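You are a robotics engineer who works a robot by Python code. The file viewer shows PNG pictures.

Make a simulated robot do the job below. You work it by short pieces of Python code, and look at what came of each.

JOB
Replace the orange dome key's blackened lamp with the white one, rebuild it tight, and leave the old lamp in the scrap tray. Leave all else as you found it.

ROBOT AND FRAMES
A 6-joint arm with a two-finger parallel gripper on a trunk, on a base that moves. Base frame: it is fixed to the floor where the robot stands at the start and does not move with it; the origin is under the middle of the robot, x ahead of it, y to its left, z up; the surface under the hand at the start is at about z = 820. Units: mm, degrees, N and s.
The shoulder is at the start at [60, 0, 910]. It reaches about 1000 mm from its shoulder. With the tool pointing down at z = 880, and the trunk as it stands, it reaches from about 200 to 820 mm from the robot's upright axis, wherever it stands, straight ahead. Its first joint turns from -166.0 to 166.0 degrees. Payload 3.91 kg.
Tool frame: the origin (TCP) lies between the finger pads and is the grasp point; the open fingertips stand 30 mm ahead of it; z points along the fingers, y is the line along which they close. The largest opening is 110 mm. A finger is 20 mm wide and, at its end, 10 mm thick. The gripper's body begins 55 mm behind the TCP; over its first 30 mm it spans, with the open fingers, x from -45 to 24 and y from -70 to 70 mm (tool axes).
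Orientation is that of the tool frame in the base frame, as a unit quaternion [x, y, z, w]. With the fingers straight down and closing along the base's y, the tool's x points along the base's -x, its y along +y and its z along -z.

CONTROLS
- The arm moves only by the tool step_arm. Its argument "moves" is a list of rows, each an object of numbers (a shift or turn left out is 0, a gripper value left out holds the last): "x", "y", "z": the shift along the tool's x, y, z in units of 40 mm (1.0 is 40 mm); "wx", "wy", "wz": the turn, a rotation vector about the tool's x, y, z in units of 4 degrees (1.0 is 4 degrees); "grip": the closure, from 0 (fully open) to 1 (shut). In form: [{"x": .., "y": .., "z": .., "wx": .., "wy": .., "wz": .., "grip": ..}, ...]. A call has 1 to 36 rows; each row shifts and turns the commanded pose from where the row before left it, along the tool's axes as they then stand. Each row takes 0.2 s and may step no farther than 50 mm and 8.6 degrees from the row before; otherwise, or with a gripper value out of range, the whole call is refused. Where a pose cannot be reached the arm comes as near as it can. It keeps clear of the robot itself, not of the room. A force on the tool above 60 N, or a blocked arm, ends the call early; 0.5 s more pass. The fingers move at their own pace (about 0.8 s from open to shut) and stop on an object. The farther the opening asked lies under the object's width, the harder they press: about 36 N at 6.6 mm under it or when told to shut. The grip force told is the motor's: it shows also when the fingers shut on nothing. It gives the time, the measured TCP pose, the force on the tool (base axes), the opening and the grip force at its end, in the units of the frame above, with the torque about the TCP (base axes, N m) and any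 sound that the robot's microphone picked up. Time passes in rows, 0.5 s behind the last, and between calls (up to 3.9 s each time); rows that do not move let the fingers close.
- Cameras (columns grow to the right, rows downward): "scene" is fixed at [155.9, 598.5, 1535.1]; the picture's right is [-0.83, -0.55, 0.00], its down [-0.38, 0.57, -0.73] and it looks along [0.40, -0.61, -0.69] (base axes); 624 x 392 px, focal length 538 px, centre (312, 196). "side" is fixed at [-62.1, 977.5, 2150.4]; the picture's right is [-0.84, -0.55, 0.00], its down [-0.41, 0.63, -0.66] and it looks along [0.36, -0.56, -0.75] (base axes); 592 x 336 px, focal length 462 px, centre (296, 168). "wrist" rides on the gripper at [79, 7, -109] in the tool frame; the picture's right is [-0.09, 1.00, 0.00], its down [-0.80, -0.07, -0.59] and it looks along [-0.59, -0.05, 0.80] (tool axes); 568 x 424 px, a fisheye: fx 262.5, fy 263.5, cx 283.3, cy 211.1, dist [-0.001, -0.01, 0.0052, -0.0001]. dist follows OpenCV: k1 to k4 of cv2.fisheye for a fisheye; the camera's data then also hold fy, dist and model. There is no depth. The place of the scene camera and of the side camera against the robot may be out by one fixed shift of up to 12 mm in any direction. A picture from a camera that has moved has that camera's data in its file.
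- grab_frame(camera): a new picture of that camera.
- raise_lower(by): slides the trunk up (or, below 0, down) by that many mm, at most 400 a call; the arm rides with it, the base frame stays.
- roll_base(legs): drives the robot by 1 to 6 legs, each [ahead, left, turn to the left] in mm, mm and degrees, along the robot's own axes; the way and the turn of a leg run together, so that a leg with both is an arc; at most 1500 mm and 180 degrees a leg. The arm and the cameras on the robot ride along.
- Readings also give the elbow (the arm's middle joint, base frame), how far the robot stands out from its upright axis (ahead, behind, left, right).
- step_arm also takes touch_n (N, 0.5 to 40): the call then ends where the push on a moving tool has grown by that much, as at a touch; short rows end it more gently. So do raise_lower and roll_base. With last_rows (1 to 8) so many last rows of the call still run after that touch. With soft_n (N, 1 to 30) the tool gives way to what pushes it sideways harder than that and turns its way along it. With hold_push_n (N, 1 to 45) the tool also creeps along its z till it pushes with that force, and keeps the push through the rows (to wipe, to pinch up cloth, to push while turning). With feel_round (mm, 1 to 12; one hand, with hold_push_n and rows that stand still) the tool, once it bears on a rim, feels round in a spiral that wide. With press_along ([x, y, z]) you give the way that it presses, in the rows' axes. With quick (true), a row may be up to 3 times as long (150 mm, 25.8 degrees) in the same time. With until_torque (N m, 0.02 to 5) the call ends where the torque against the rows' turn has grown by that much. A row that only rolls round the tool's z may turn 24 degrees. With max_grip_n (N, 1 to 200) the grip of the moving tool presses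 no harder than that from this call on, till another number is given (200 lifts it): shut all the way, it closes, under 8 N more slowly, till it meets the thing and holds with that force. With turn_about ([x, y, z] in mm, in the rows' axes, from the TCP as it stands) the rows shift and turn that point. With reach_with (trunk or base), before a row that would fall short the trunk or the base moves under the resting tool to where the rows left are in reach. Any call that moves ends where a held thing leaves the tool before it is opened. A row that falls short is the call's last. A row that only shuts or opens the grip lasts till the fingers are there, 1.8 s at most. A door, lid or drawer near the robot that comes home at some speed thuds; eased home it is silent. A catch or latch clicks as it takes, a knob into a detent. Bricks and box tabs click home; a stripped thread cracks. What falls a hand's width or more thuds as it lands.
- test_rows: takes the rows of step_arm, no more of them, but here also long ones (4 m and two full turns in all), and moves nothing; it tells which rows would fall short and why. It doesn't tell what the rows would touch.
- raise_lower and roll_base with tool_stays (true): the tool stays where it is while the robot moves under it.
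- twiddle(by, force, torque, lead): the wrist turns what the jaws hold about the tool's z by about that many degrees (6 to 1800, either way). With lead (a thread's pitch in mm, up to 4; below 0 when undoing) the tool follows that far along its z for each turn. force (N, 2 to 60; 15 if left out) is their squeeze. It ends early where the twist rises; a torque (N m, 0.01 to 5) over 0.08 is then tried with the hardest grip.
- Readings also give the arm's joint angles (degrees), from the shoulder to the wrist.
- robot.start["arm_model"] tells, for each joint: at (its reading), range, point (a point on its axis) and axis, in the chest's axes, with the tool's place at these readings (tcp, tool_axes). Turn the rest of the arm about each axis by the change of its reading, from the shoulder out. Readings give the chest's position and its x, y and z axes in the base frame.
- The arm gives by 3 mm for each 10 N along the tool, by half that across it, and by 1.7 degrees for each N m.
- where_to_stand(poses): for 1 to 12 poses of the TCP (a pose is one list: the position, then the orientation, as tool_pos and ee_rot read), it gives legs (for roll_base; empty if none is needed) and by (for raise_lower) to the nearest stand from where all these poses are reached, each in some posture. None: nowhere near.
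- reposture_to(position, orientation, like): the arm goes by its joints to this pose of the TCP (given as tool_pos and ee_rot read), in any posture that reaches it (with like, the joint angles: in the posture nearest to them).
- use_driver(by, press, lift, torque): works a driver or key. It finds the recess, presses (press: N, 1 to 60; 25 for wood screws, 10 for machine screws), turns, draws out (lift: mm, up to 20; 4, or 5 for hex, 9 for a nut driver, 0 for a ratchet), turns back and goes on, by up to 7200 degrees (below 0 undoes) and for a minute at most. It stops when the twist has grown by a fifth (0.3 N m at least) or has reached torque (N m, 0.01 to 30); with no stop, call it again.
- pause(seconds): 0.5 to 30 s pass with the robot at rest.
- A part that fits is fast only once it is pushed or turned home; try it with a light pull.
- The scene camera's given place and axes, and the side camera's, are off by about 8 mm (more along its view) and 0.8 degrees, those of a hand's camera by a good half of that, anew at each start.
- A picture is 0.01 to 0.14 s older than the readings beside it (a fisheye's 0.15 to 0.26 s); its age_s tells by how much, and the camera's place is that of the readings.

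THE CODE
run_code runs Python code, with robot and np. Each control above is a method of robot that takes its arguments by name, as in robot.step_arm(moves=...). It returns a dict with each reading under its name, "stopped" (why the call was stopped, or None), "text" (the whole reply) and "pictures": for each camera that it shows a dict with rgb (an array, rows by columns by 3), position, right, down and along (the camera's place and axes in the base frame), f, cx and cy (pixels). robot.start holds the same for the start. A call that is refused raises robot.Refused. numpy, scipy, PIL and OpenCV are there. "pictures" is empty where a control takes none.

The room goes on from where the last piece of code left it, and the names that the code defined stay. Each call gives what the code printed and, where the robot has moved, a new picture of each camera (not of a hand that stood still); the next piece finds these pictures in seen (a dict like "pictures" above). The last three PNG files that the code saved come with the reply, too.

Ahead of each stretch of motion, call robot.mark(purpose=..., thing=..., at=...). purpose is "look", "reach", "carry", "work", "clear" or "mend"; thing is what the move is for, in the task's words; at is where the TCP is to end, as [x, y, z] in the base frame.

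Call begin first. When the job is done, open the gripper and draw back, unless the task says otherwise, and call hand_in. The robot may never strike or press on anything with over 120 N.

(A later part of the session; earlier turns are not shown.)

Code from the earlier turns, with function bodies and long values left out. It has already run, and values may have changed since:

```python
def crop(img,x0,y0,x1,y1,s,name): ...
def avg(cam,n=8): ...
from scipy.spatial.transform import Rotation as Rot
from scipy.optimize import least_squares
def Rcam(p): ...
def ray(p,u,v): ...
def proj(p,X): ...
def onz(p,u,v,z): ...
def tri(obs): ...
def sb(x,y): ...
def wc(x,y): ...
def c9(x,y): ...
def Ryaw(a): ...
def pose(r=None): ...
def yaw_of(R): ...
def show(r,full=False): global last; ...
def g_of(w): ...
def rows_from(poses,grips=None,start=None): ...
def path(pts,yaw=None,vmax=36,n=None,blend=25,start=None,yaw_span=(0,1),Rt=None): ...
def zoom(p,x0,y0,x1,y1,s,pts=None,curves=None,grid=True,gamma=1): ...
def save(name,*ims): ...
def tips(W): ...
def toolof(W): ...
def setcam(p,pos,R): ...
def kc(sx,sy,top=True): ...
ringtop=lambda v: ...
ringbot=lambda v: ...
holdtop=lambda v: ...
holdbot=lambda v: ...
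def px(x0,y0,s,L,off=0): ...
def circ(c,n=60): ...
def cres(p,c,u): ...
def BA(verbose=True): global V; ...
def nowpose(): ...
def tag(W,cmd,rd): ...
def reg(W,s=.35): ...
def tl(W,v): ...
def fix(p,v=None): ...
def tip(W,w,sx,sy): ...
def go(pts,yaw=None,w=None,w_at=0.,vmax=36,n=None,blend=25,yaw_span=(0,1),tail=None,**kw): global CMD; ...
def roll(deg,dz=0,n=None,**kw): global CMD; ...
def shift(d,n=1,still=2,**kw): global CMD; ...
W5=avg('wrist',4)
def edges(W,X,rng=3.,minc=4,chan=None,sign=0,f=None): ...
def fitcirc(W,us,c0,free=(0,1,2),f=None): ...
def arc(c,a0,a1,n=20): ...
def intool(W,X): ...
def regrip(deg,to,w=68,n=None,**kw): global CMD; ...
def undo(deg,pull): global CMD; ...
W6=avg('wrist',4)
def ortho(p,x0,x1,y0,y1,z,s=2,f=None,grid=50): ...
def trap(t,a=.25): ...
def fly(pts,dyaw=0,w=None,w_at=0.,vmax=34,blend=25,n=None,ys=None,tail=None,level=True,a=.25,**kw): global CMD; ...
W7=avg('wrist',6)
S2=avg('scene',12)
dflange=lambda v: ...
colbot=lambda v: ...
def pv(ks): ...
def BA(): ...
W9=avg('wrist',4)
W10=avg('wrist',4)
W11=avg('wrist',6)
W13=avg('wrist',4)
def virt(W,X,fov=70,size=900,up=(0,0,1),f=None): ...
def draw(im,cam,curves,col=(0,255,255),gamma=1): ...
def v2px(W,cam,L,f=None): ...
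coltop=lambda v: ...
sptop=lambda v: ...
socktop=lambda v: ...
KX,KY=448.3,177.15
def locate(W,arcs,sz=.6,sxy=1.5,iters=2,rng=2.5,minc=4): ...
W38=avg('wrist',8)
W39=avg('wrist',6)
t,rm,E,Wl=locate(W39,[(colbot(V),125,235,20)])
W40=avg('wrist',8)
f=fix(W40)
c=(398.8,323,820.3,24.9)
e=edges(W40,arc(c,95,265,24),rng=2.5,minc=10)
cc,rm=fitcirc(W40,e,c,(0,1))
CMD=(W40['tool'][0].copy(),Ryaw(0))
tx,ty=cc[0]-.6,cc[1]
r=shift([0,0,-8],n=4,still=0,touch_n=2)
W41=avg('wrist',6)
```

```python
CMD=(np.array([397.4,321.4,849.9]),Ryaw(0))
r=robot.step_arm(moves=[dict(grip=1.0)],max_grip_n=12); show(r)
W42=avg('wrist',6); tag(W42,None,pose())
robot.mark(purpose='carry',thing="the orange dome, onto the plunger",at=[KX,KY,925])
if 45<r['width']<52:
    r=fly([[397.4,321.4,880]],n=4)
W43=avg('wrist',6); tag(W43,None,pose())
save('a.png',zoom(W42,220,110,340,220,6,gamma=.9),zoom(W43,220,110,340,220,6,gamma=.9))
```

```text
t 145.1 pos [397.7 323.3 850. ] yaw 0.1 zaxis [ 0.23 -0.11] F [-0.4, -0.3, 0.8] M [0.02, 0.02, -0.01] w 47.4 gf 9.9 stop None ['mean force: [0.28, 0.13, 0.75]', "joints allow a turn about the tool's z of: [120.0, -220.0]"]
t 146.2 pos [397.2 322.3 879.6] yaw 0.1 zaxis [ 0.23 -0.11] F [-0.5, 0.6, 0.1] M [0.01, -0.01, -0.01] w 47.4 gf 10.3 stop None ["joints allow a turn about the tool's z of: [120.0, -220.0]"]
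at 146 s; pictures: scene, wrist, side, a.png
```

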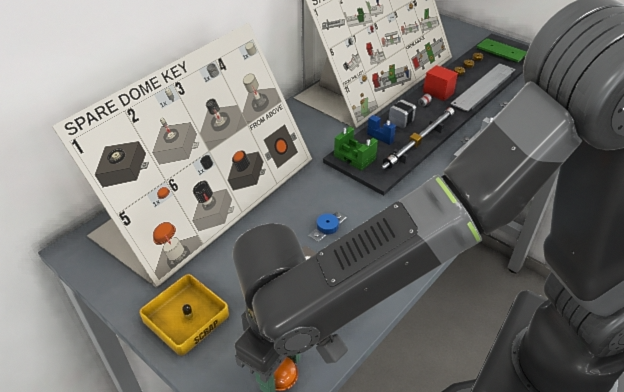

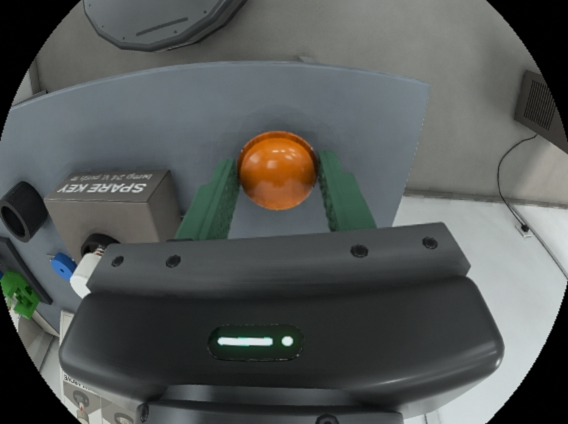

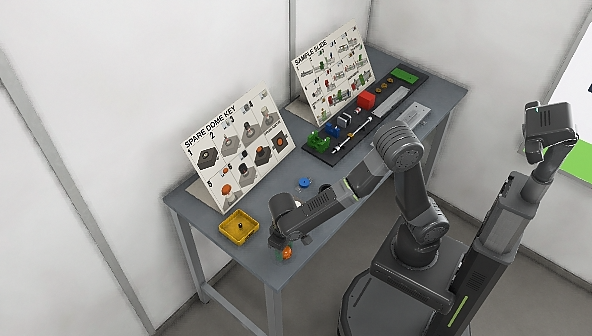

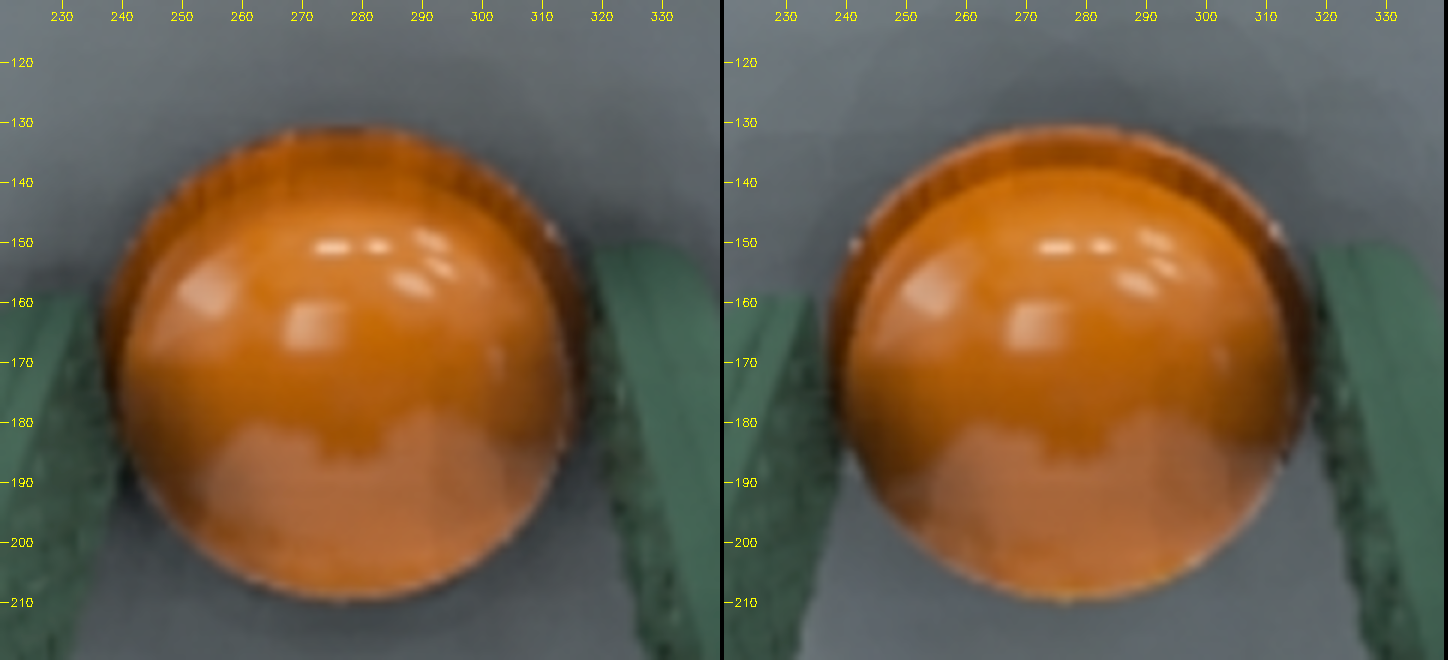

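```python
CMD=(np.array([397.3,322.2,879.7]),Ryaw(0))
r=fly([[397.3,322.2,960],[KX,KY+.3,960],[KX,KY+.3,942]],blend=[38,16],vmax=28,tail=[{},{}])
W44=avg('wrist',8); tag(W44,None,pose())
for nm,W in (('W9',W9),('W10',W10),('W44',W44)):
    t,rm,E,Wl=locate(W,[(colbot(V),135,225,20)]); print(nm,W['tool'][0],t,rm)
    if nm!='W9':
        c=(KX,KY,880,18.4); f=fix(Wl); e=edges(W,arc(c,135,225,20),rng=3,minc=15,f=f); print(' plunger bottom',fitcirc(W,e,c,(0,1),f=f),len(e))
save('a.png',zoom(W10,220,95,340,220,6,gamma=.8),zoom(W44,220,95,340,220,6,gamma=.8,pts=e))
```

```text
t 148.9 pos [447.4 176.6 942.6] yaw 0.1 zaxis [ 0.23 -0.11] F [0.3, -0.6, 0.7] M [-0.01, -0.02, 0.01] w 47.4 gf 9.7 stop None ['mean force: [0.43, -0.18, -0.16]', "joints allow a turn about the tool's z of: [140.0, -200.0]"]
W9 [448.19 176.76 922.55] [448.03 176.89 922.53] 0.10563229473570541
W10 [447.93 177.1  949.79] [448.92 177.38 949.8 ] 0.0954205832525862
 plunger bottom (array([448.64, 177.09, 880.  ,  18.4 ]), np.float64(0.053239742663308984)) 20
W44 [447.06 176.38 941.93] [447.71 177.43 941.94] 0.07600266634064558
 plunger bottom (array([448.48, 176.97, 880.  ,  18.4 ]), np.float64(0.08051961048167826)) 20
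at 149 s; pictures: scene, wrist, side, a.png
```

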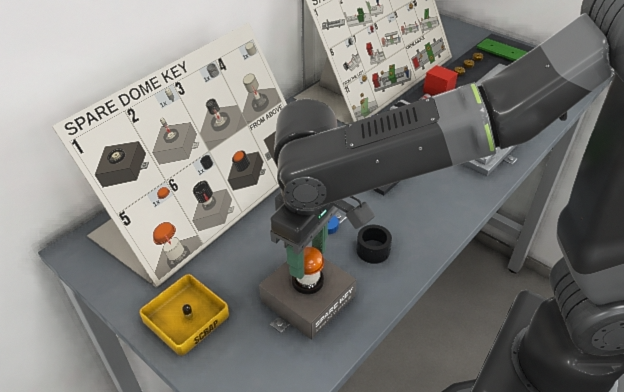

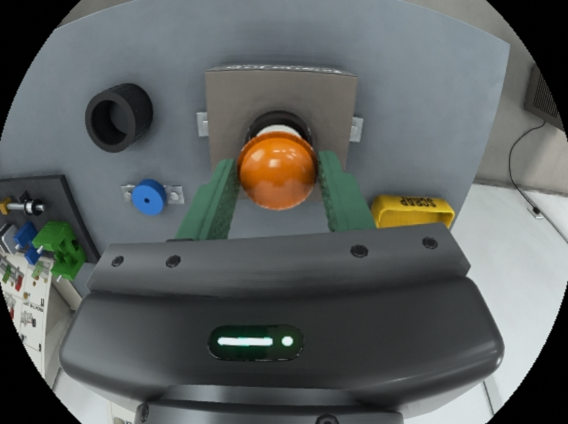

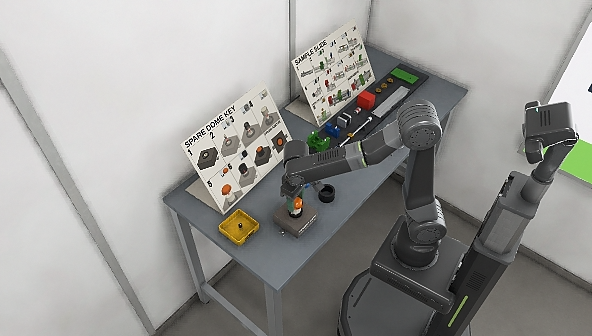

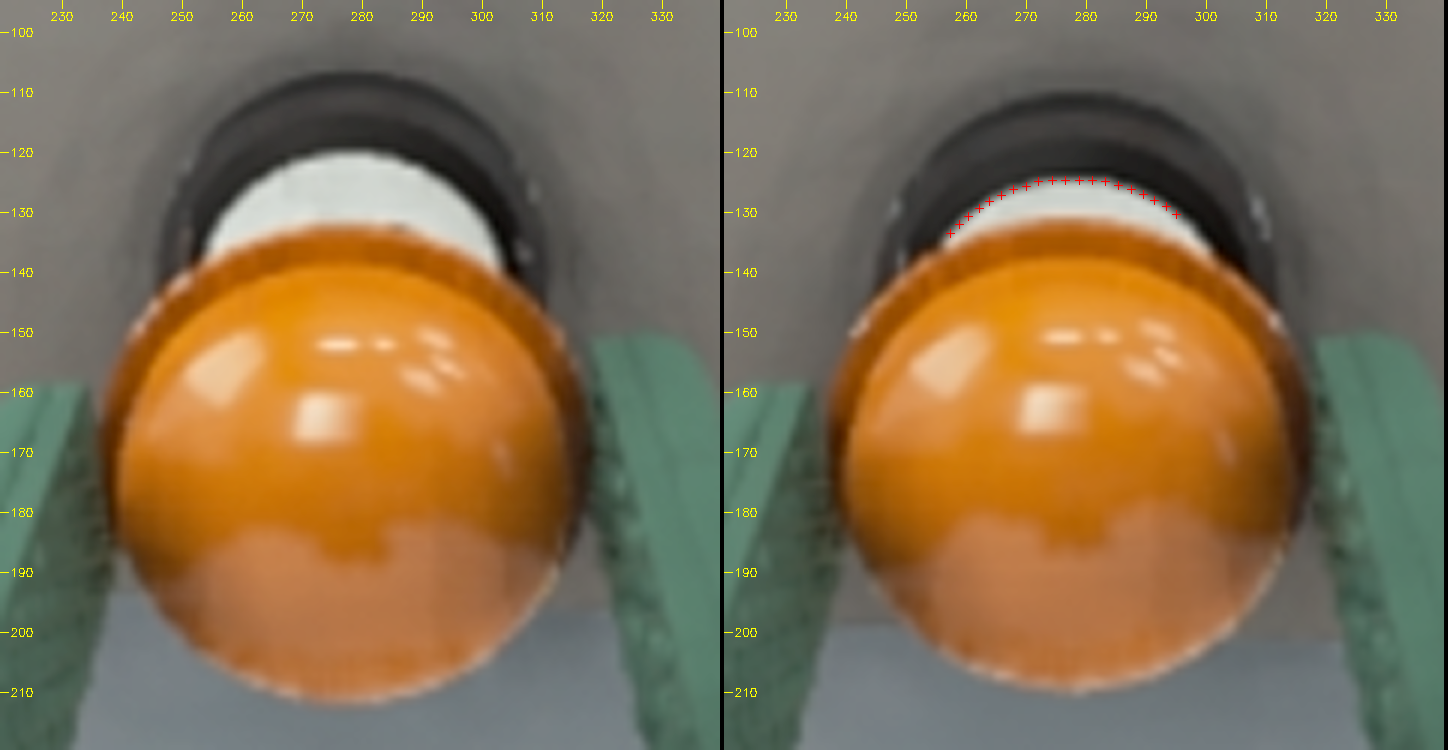

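```python
t=CMD[1].T@np.array([.4,-.3,-4])/40
r=robot.step_arm(moves=[dict(x=t[0],y=t[1],z=t[2])]+[dict(z=2.5/40)]*7,touch_n=2); show(r)
W45=avg('wrist',8); tag(W45,None,pose()); S=avg('scene',6)
t,rm,E,Wl=locate(W45,[(colbot(V),135,225,20)]); print(W45['tool'][0],t,rm)
save('a.png',zoom(W9,220,95,340,220,6,gamma=.8),zoom(W45,220,95,340,220,6,gamma=.8))
```

```text
t 150.8 pos [448.1 174.6 928.5] yaw 0.1 zaxis [ 0.23 -0.11] F [-0.3, -1.1, -0.7] M [0.01, -0.01, -0.01] w 47.4 gf 9.6 stop stopped in row 7: the force on the tool changed by as much as was asked; the commanded pose now lies on the row's line, as far along as the tool got ["joints allow a turn about the tool's z of: [140.0, -200.0]", "stopped in row 7: the force on the tool changed by as much as was asked; the commanded pose now lies on the row's line, as far along as the tool got"]
[447.54 175.36 927.97] [447.47 176.02 927.91] 0.14186177384941062
at 151 s; pictures: scene, wrist, side, a.png
```

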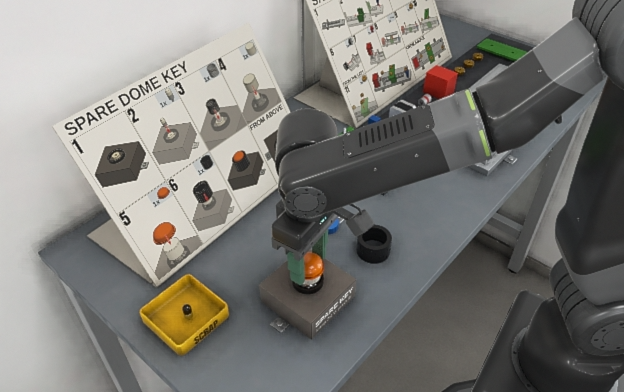

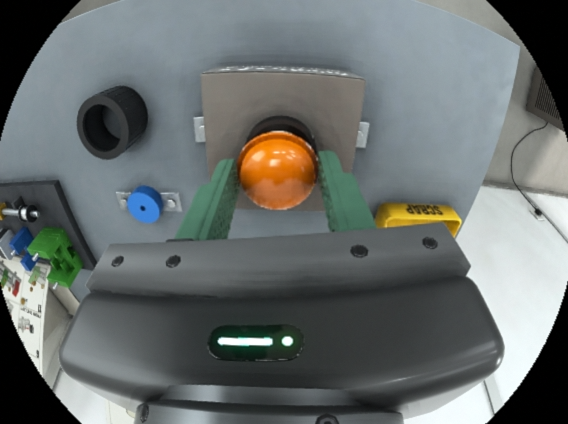

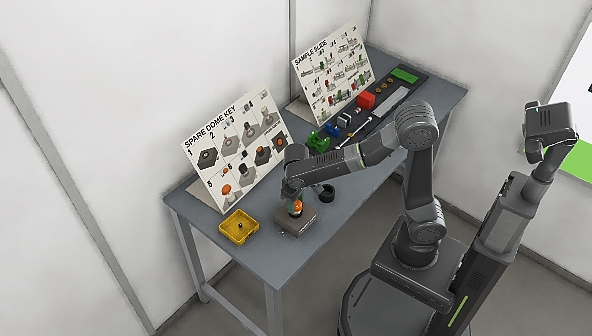

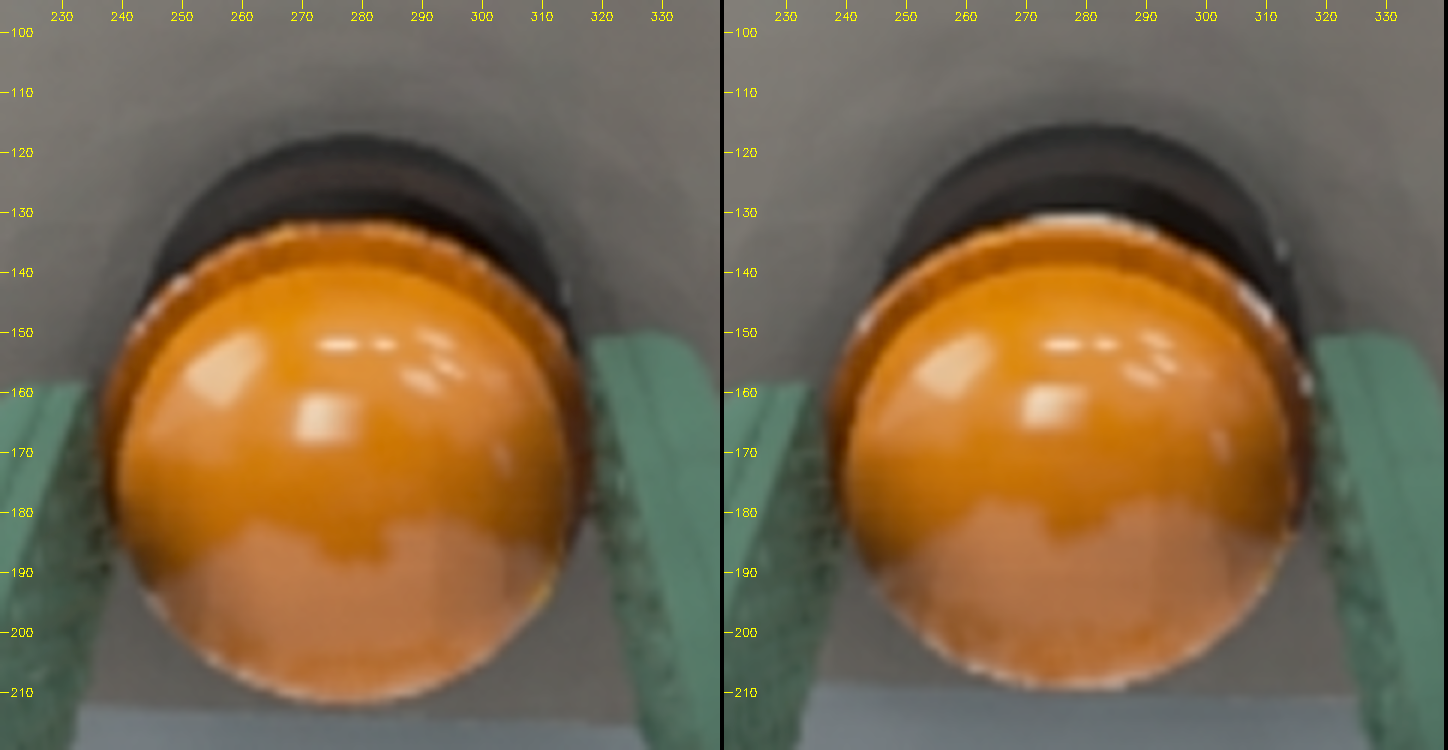

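```python
def lres(f,A,B,u):
    d=ray(f,*u); n=np.cross(A-f['position'],B-f['position']); n/=np.linalg.norm(n); return (d@n)*262.
def locate2(W,segs,arcs,sz=3,sxy=3,rng=2.5):
    t0,R=W['tool']; W2=dict(W); W2['id']=None; d=np.zeros(6)
    def mk(x):
        W2['tool']=(t0+x[:3],Rot.from_rotvec(x[3:],degrees=True).as_matrix()@R); return fix(W2)
    for it in range(2):
        f=mk(d); rr=rng if it==0 else 1.5
        E=[(c,edges(W,arc(c,a0,a1,n),rng=rr,minc=4,f=f)) for c,a0,a1,n in arcs]
        Ls=[(A,B,edges(W,np.array([A+(B-A)*t for t in np.linspace(t0_,t1_,n)]),rng=rr,minc=4,f=f)) for A,B,t0_,t1_,n in segs]
        def res(x):
            f=mk(x)
            return np.r_[[cres(f,c,u)/.5 for c,e in E for u in e],[lres(f,A,B,u)/.5 for A,B,e in Ls for u in e],x[:2]/sxy,x[2]/sz,x[3:]/.1]
        s=least_squares(res,d,loss='soft_l1'); d=s.x
    mk(d)
    return t0+d[:3],np.sqrt(np.mean(s.fun[:-6]**2))*.5,[u for c,e in E for u in e]+[u for A,B,e in Ls for u in e],W2
C={(a,b):kc(a,b)(V) for a in(-1,1) for b in (-1,1)}
SEG=[(C[-1,-1],C[1,-1],.03,.25,8),(C[-1,1],C[1,1],.03,.25,8),(C[-1,-1],C[1,-1],.48,.62,5),(C[-1,1],C[1,1],.48,.58,5),(C[-1,-1],C[-1,1],.1,.9,16),(C[1,-1],C[1,1],.2,.3,4),(C[1,-1],C[1,1],.72,.82,4)]
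ims=[]
for nm,W in (('W9',W9),('W44',W44),('W45',W45),('W13',W13),('W38',W38)):
    t,rm,pts,Wl=locate2(W,SEG,[(colbot(V),135,225,12)]); print(nm,W['tool'][0],t,round(rm,2))
    if nm in('W9','W45'): ims.append(zoom(W,185,55,380,230,4,pts=pts,gamma=.8))
save('a.png',*ims)
save('b.png',zoom(S,280,235,340,300,12,gamma=.8),zoom(S2,280,235,340,300,12,gamma=.8))
```

```text
W9 [448.19 176.76 922.55] [448.69 176.54 921.71] 0.5
W44 [447.06 176.38 941.93] [448.41 177.23 941.21] 0.42
W45 [447.54 175.36 927.97] [448.23 175.77 926.77] 0.45
W13 [448.46 176.06 916.28] [449.18 175.96 916.22] 0.62
W38 [448.09 177.75 918.39] [447.96 178.48 918.3 ] 0.58
at 151 s; pictures: a.png, b.png
```

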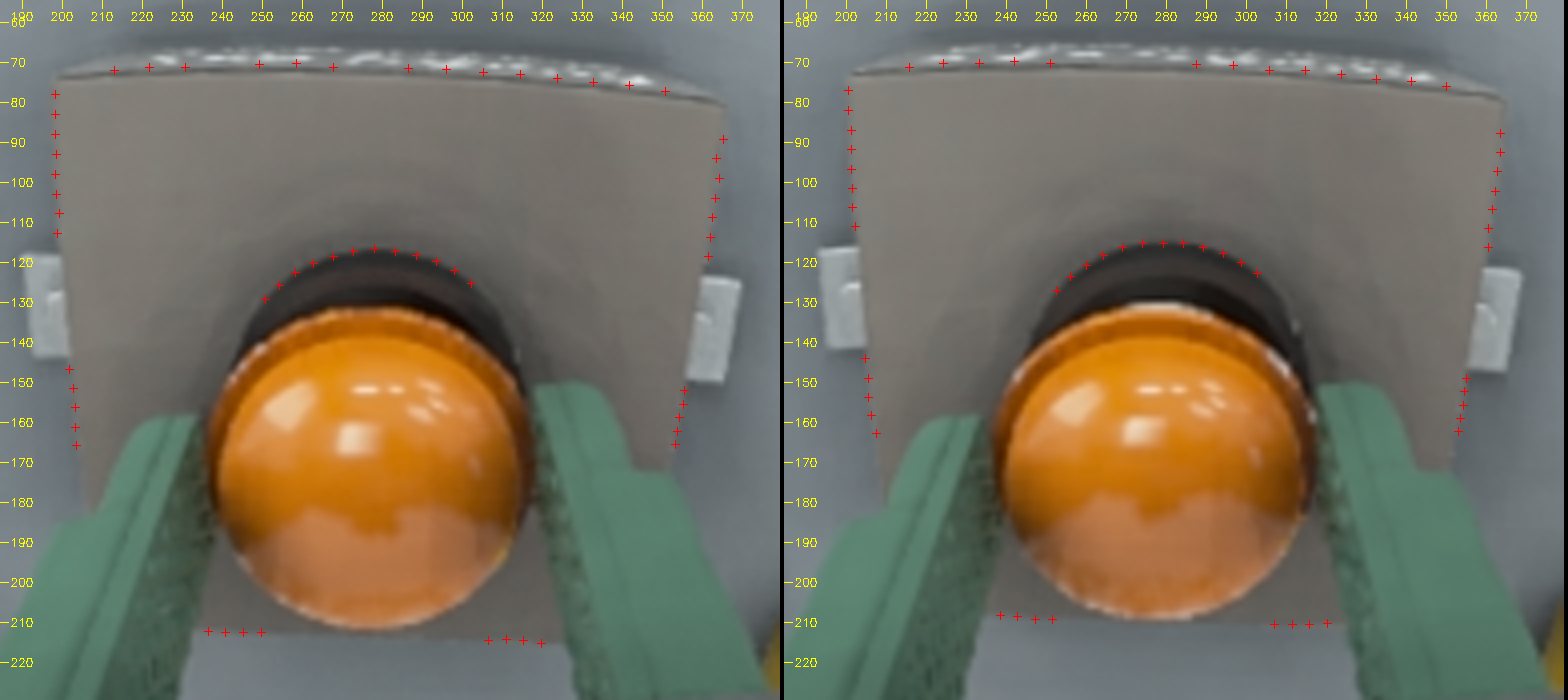

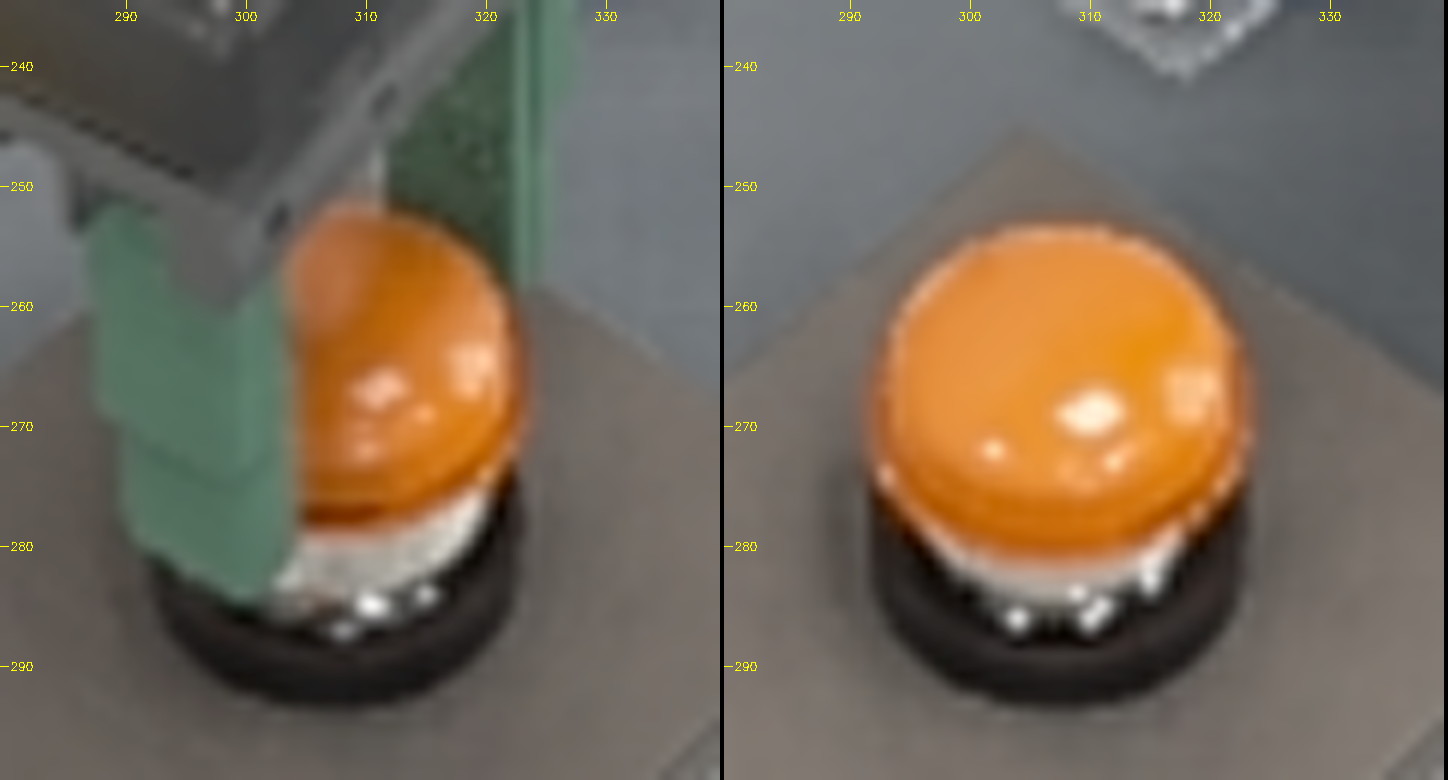

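```python
robot.mark(purpose='work',thing="seat the orange dome on the plunger",at=[448.2,177.1,924])
t=CMD[1].T@np.array([-.1,1.3,0])/40
r=robot.step_arm(moves=[dict(x=t[0],y=t[1],z=t[2]),{}]+[dict(z=1.0/40)]*6,touch_n=2.5); show(r)
W46=avg('wrist',8); tag(W46,None,pose()); S=avg('scene',6)
t,rm,pts,Wl=locate2(W46,SEG,[(colbot(V),135,225,12)]); print(W46['tool'][0],t,rm)
save('a.png',zoom(W9,220,95,340,220,6,gamma=.8),zoom(W46,220,95,340,220,6,gamma=.8))
save('b.png',zoom(S,280,235,340,300,12,gamma=.8),zoom(S2,280,235,340,300,12,gamma=.8))
```

```text
t 152.8 pos [447.1 178.  924.8] yaw 0.1 zaxis [ 0.23 -0.11] F [0.4, -0.1, -0.2] M [0.01, 0.0, 0.0] w 47.4 gf 9.3 stop stopped in row 7: the force on the tool changed by as much as was asked; the commanded pose now lies on the row's line, as far along as the tool got ["joints allow a turn about the tool's z of: [140.0, -200.0]", "stopped in row 7: the force on the tool changed by as much as was asked; the commanded pose now lies on the row's line, as far along as the tool got"]
[446.91 178.09 924.79] [448.39 177.86 924.02] 0.5284794433106078
at 153 s; pictures: scene, wrist, side, a.png, b.png
```

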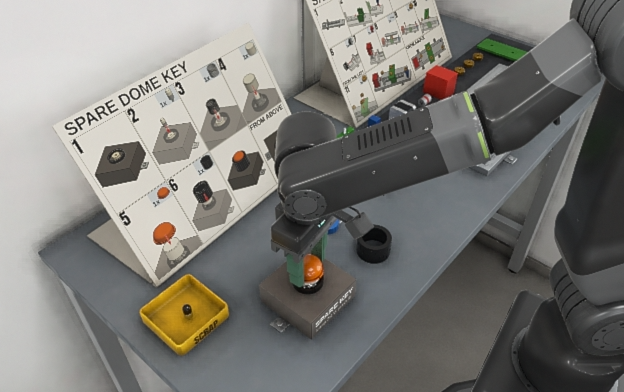

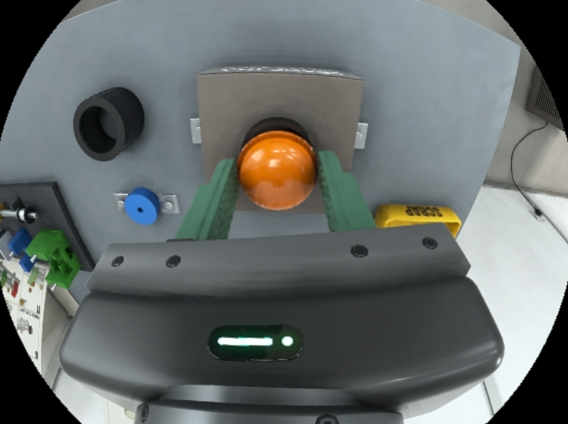

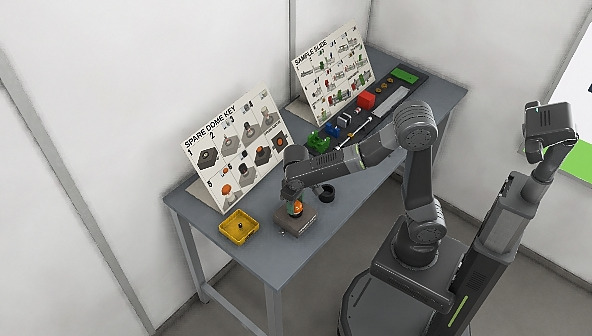

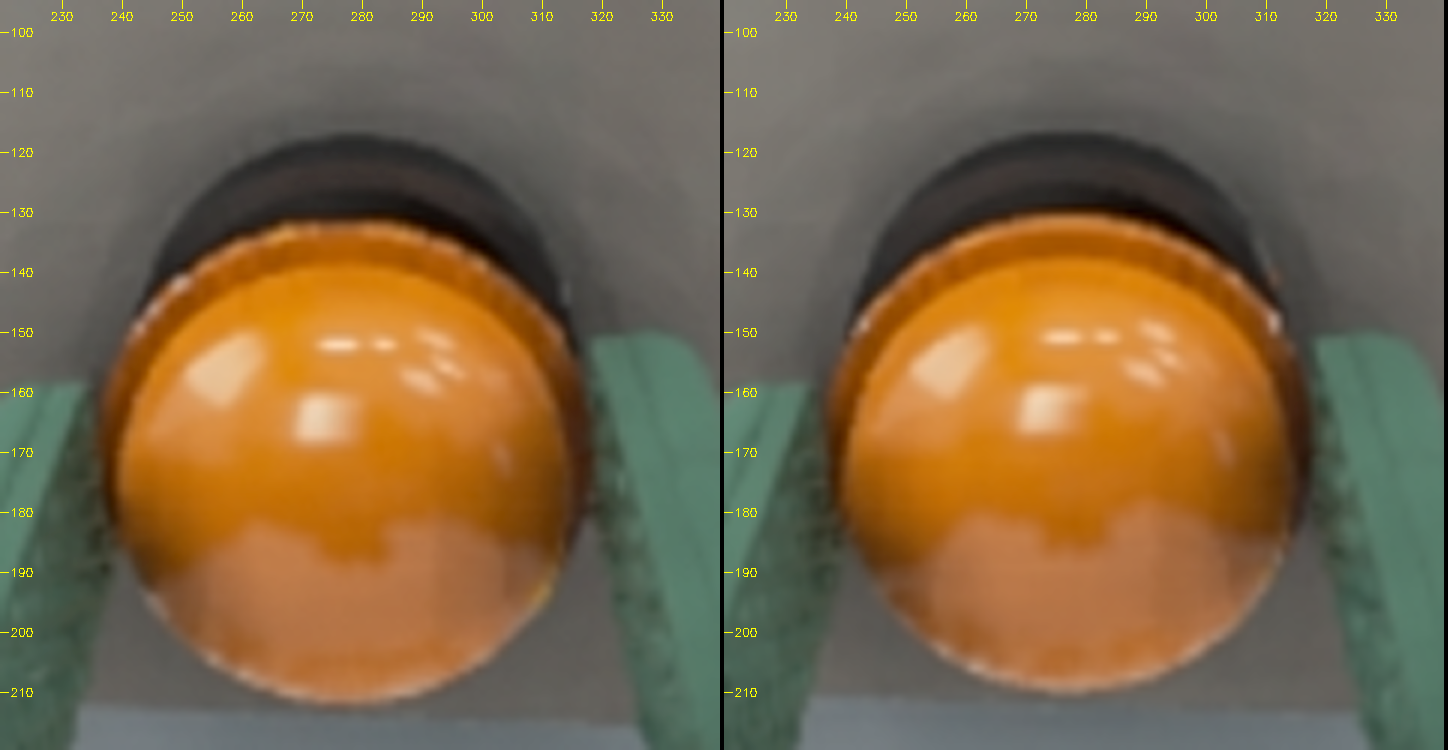

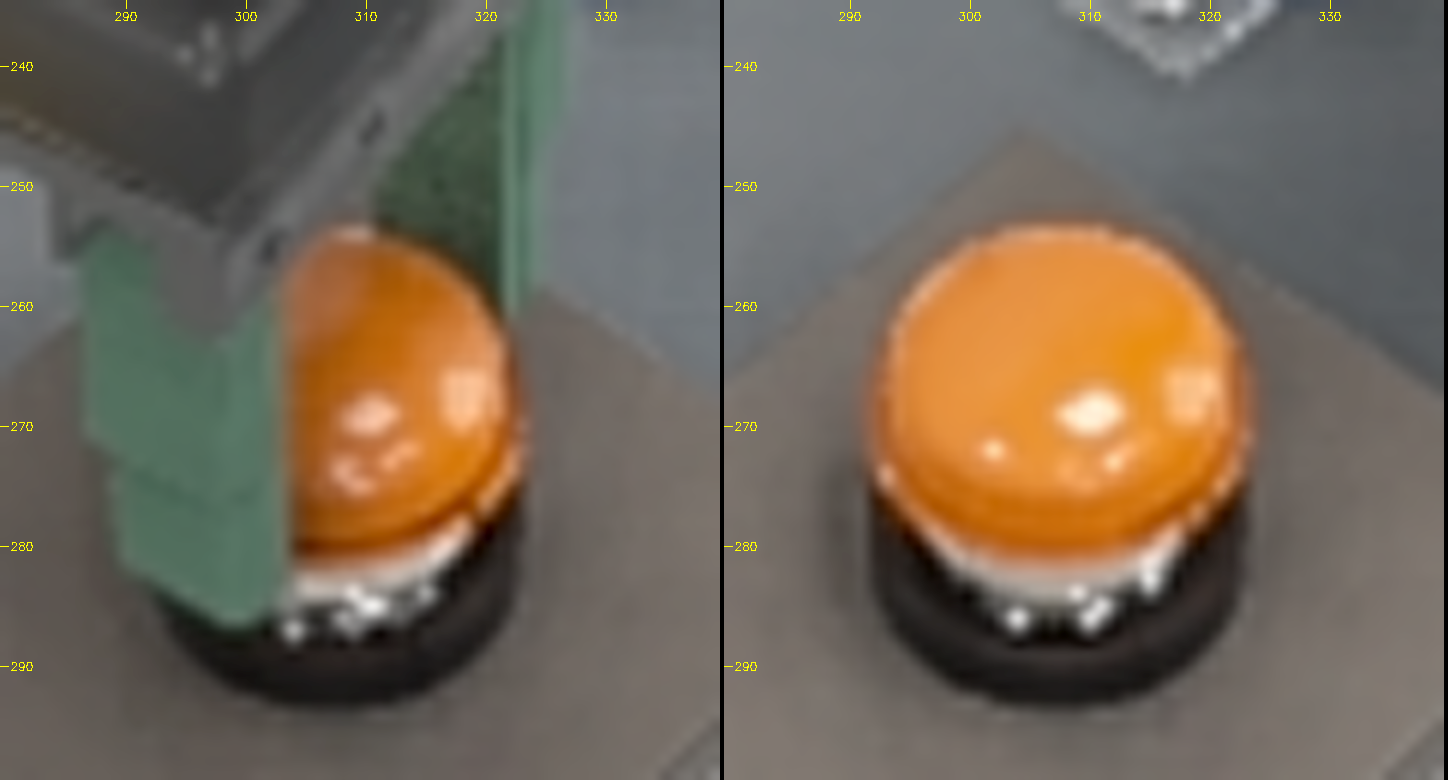

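```python
CMD=(np.array([447.8,177.9,924.4]),Ryaw(0))
robot.mark(purpose='clear',thing="the orange dome",at=[447.8,177.9,950])
r=robot.step_arm(moves=[dict(grip=g_of(70))]); show(r)
robot.mark(purpose='reach',thing="the black ring",at=[410,30,896])
r=fly([[447.8,177.9,960],[410,30,960],[410,30,896]],dyaw=90,blend=[15,34],ys=(.12,.95),tail=[{},{}])
W47=avg('wrist',8); tag(W47,None,pose()); S10=avg('scene',12)
f=fix(W47); c=(410,30,857.8,29.05)
e=edges(W47,arc(c,-20,200,30),rng=4,minc=10); cc,rm=fitcirc(W47,e,c,(0,1)); print(cc,rm,W47['tool'][0])
save('a.png',zoom(W47,205,90,355,220,6,curves=[proj(f,circ(cc)),proj(f,circ((cc[0],cc[1],820.3,29.05)))],pts=e,gamma=.7))
save('b.png',zoom(S10,280,235,340,300,12,gamma=.8),zoom(S2,280,235,340,300,12,gamma=.8))
```

```text
t 153.8 pos [446.8 178.  924.3] yaw 0.1 zaxis [ 0.23 -0.11] F [-0.2, -0.2, -0.9] M [0.02, -0.04, 0.0] w 69.3 gf 0.1 stop None ['mean force: [0.09, 0.0, -0.12]', "joints allow a turn about the tool's z of: [140.0, -200.0]"]
t 158.1 pos [410.3  31.9 894.7] yaw 89.8 zaxis [0.08 0.08] F [0.5, 0.0, 0.6] M [0.01, 0.0, 0.0] w 69.3 gf 0.0 stop None ['mean force: [0.1, -0.05, 0.19]', "joints allow a turn about the tool's z of: [240.0, -90.0]"]
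[410.84  28.88 857.8   29.05] 0.14976102434530794 [410.22  31.57 894.73]
at 158 s; pictures: scene, wrist, side, a.png, b.png
```

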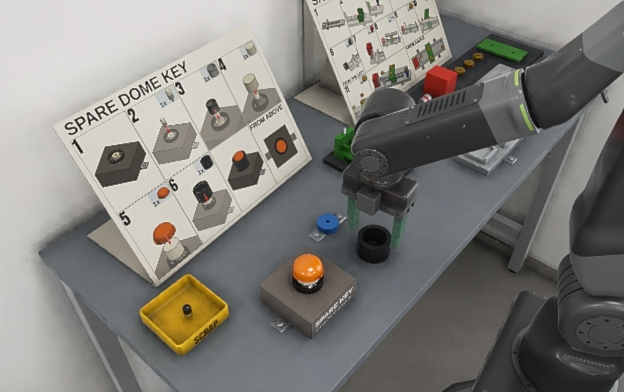

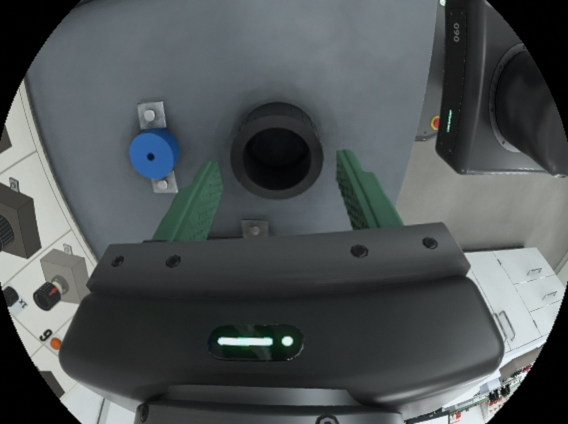

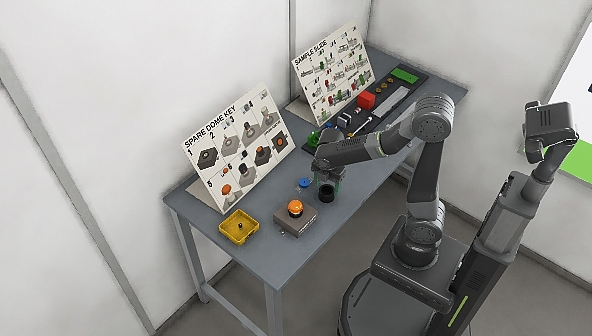

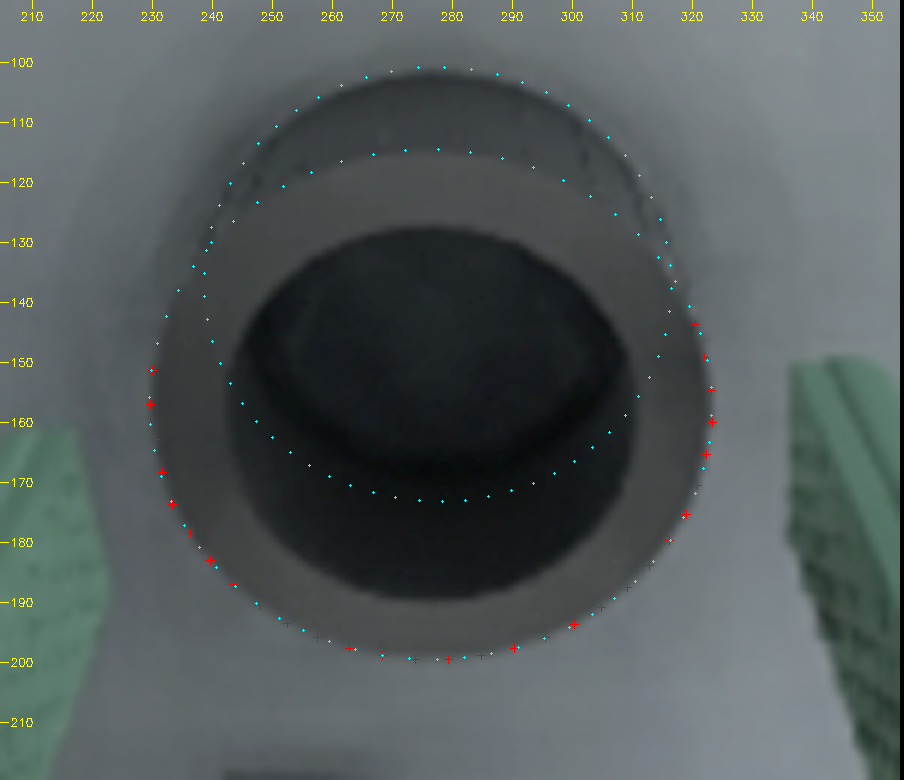

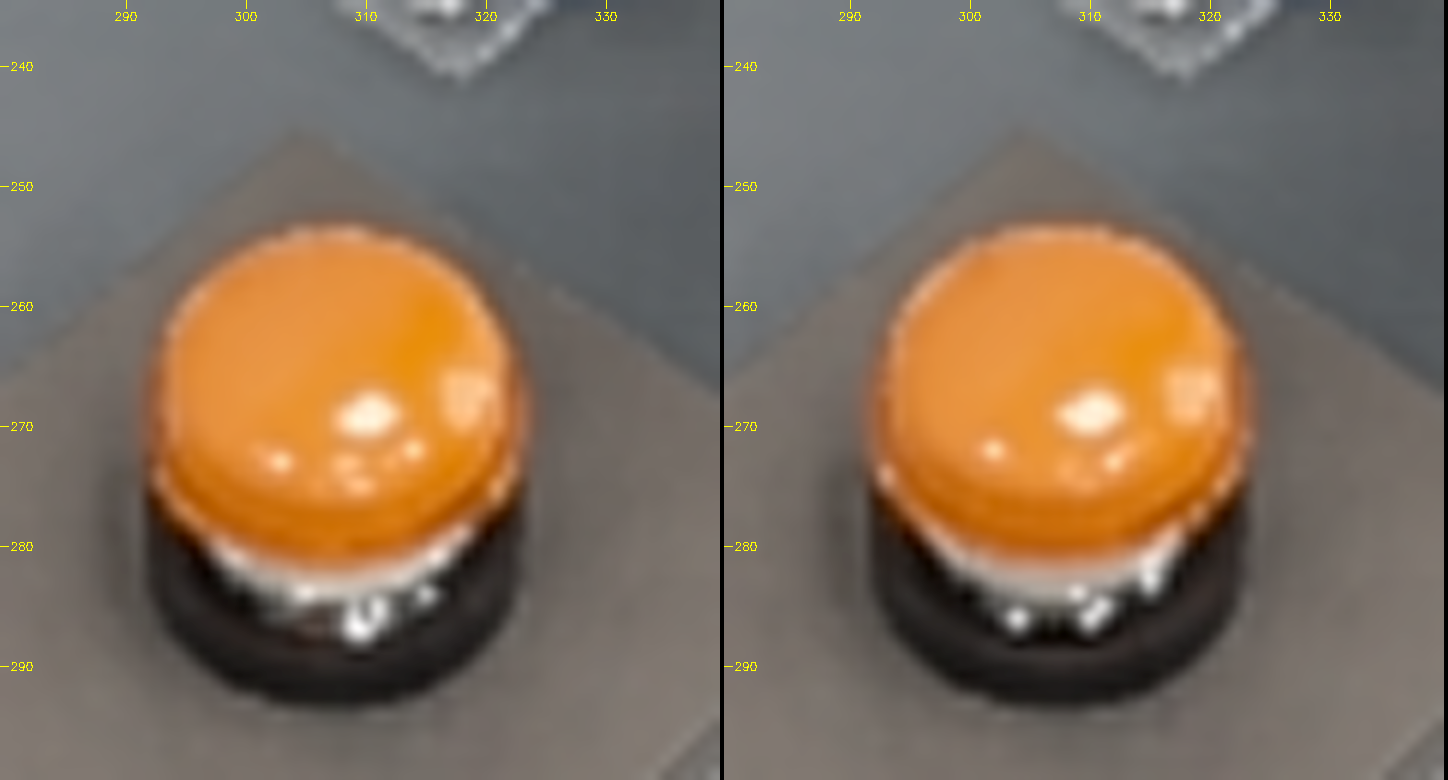

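```python
CMD=(W47['tool'][0].copy(),Ryaw(90))
r=fly([[cc[0],cc[1]+.2,860]],n=4,tail=[{}])
def ring_in_hand(W,zrel=-2.):
    p_,R_=W['tool']; y0=yaw_of(R_); c=(p_[0],p_[1],p_[2]+zrel,29.05); f=fix(W)
    cb=(c[0],c[1],c[2]-37.5,29.05); ci=(c[0],c[1],c[2],21.2)
    d=np.zeros(4)
    for rng in (5,2):
        E=[(c,edges(W,arc(np.array(c)+np.r_[d[:3],0],y0+20,y0+50,8),rng=rng,minc=6,f=f),0),(c,edges(W,arc(np.array(c)+np.r_[d[:3],0],y0-50,y0-20,8),rng=rng,minc=6,f=f),0),
           (cb,edges(W,arc(np.array(cb)+np.r_[d[:3],0],y0+145,y0+215,14),rng=rng,minc=4,f=f),0),(ci,edges(W,arc(np.array(ci)+d,y0,y0+350,30),rng=rng,minc=6,f=f),1)]
        s=least_squares(lambda x:np.r_[[cres(f,np.array(k)+np.r_[x[:3],x[3]*m],u) for k,e,m in E for u in e],x[2]/3,x[3]/.1],d,loss='soft_l1',f_scale=.4); d=s.x
    return R_.T@(np.array(c[:3])+d[:3]-p_),np.sqrt(np.mean(s.fun**2)),[u for k,e,m in E for u in e]
W48=avg('wrist',8); tag(W48,None,pose())
ei=edges(W47,circ((cc[0],cc[1],857.8,21.2),40),rng=3,minc=6); print(fitcirc(W47,ei,(cc[0],cc[1],857.8,21.2),(0,1,3)))
a=ring_in_hand(W47,-37); print(a[:2])
a=ring_in_hand(W7); print(a[:2])
b=ring_in_hand(W48); print(b[:2])
save('a.png',zoom(W7,205,105,355,245,5,pts=a[2],gamma=.7),zoom(W48,205,105,355,245,5,pts=b[2],gamma=.7))
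```

```text
t 159.4 pos [410.4  29.8 860. ] yaw 89.8 zaxis [0.08 0.08] F [0.2, 1.1, 0.7] M [0.01, 0.01, -0.01] w 69.3 gf 0.1 stop None ["joints allow a turn about the tool's z of: [240.0, -90.0]"]
(array([410.74,  28.98, 857.8 ,  21.3 ]), np.float64(0.2378432376845869))
(array([ 2.13, -0.62, 37.81]), np.float64(0.3162410383154052))
(array([1.09, 0.06, 2.45]), np.float64(0.4759347762135989))
(array([0.45, 0.43, 3.43]), np.float64(0.45259055860690983))
at 159 s; pictures: scene, wrist, side, a.png
```

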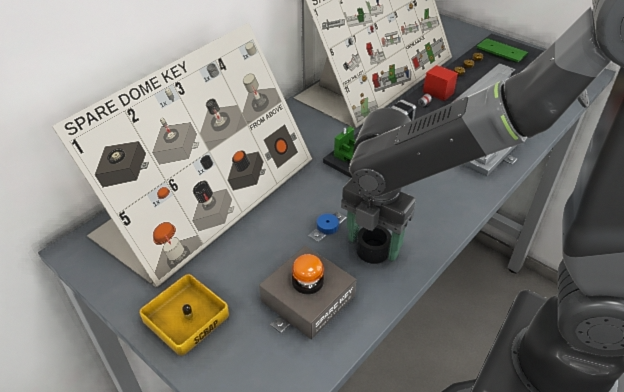

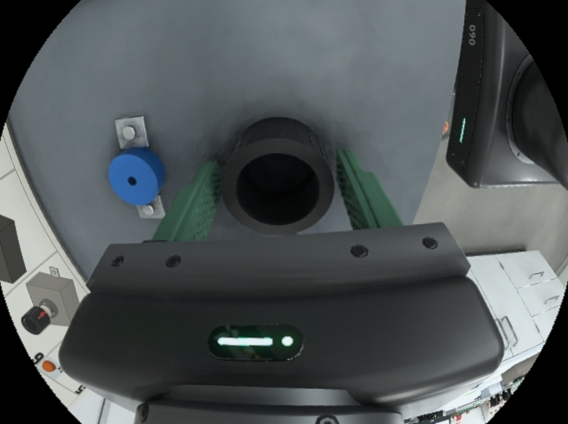

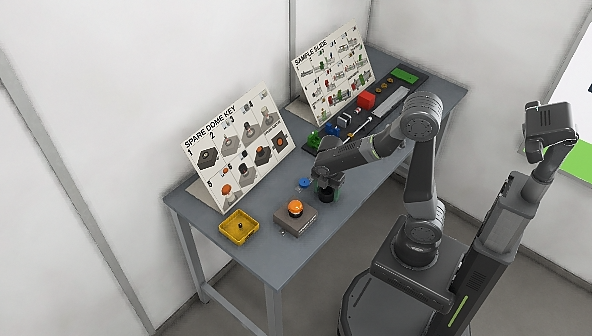

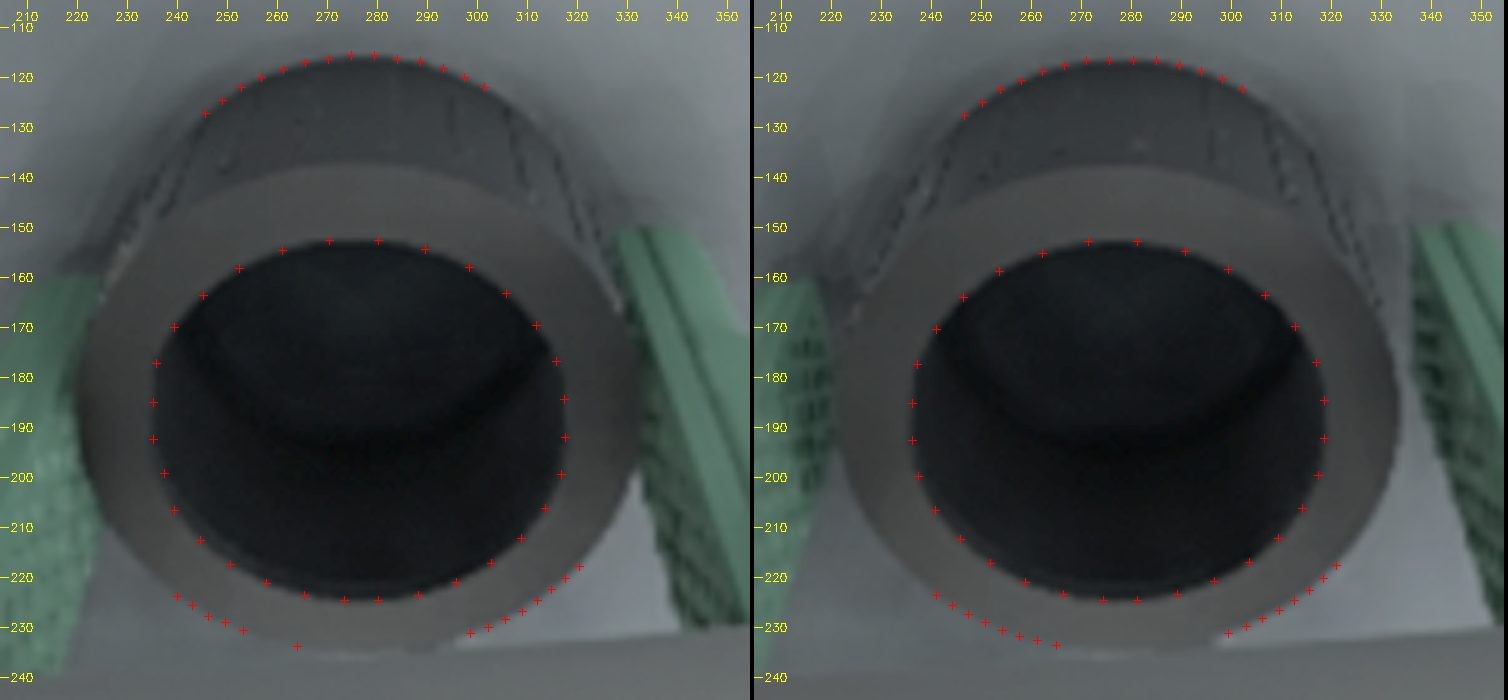

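```python
r=robot.step_arm(moves=[dict(grip=1.0)],max_grip_n=35); show(r)
CMD=(np.array([410.4,29.5,860.]),Ryaw(90))
robot.mark(purpose='carry',thing="the black ring, over the dome onto its thread",at=[KX,KY,912])
if 55<r['width']<61:
    r=fly([[410.4,29.5,978],[KX-.5,KY,978],[KX-.5,KY,956]],dyaw=96,blend=[38,18],ys=(.1,.9),vmax=28,tail=[{},{}])
W49=avg('wrist',8); tag(W49,None,pose()); S=avg('scene',6)
SEG2=[(C[1,1],C[-1,1],.03,.25,8),(C[1,-1],C[-1,-1],.03,.25,8),(C[1,1],C[-1,1],.48,.58,5),(C[1,-1],C[-1,-1],.44,.52,5),(C[1,-1],C[1,1],.05,.95,16)]
ims=[]
for nm,W in (('W5',W5),('W6',W6),('W49',W49)):
    t,rm,pts,Wl=locate2(W,SEG2,[],sz=.8); print(nm,W['tool'][0],t,round(rm,2))
    if nm!='W5': ims.append(zoom(W,175,45,390,245,3,pts=pts,gamma=.7))
save('a.png',*ims)
print(ring_in_hand(W49)[:2],ring_in_hand(W6)[:2])
save('b.png',zoom(W49,205,105,355,245,5,gamma=.7),zoom(S,275,215,345,300,8,gamma=.8))
```

```text
t 160.7 pos [411.5  28.3 859.7] yaw 89.8 zaxis [-0.08  0.08] F [-0.8, -0.6, 0.8] M [0.04, -0.03, 0.0] w 58.1 gf 36.3 stop None ['mean force: [-0.25, 0.24, 0.57]', "joints allow a turn about the tool's z of: [240.0, -90.0]"]
t 164.8 pos [449.4 176.8 956.3] yaw -174.5 zaxis [ 0.01 -0.11] F [0.4, 0.6, -0.7] M [-0.01, -0.01, -0.01] w 58.1 gf 35.9 stop None ['mean force: [0.26, 0.06, -0.61]', "joints allow a turn about the tool's z of: [320.0, -20.0]"]
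W5 [447.36 176.84 907.38] [447.61 176.76 906.41] 0.4
W6 [447.81 176.72 917.9 ] [448.39 176.77 917.91] 0.36
W49 [449.25 176.67 956.42] [449.97 176.25 956.32] 0.32
(array([0.93, 0.01, 3.36]), np.float64(0.5393034047389273)) (array([1.31, 0.05, 2.41]), np.float64(0.49553498164698834))
at 165 s; pictures: scene, wrist, side, a.png, b.png
```

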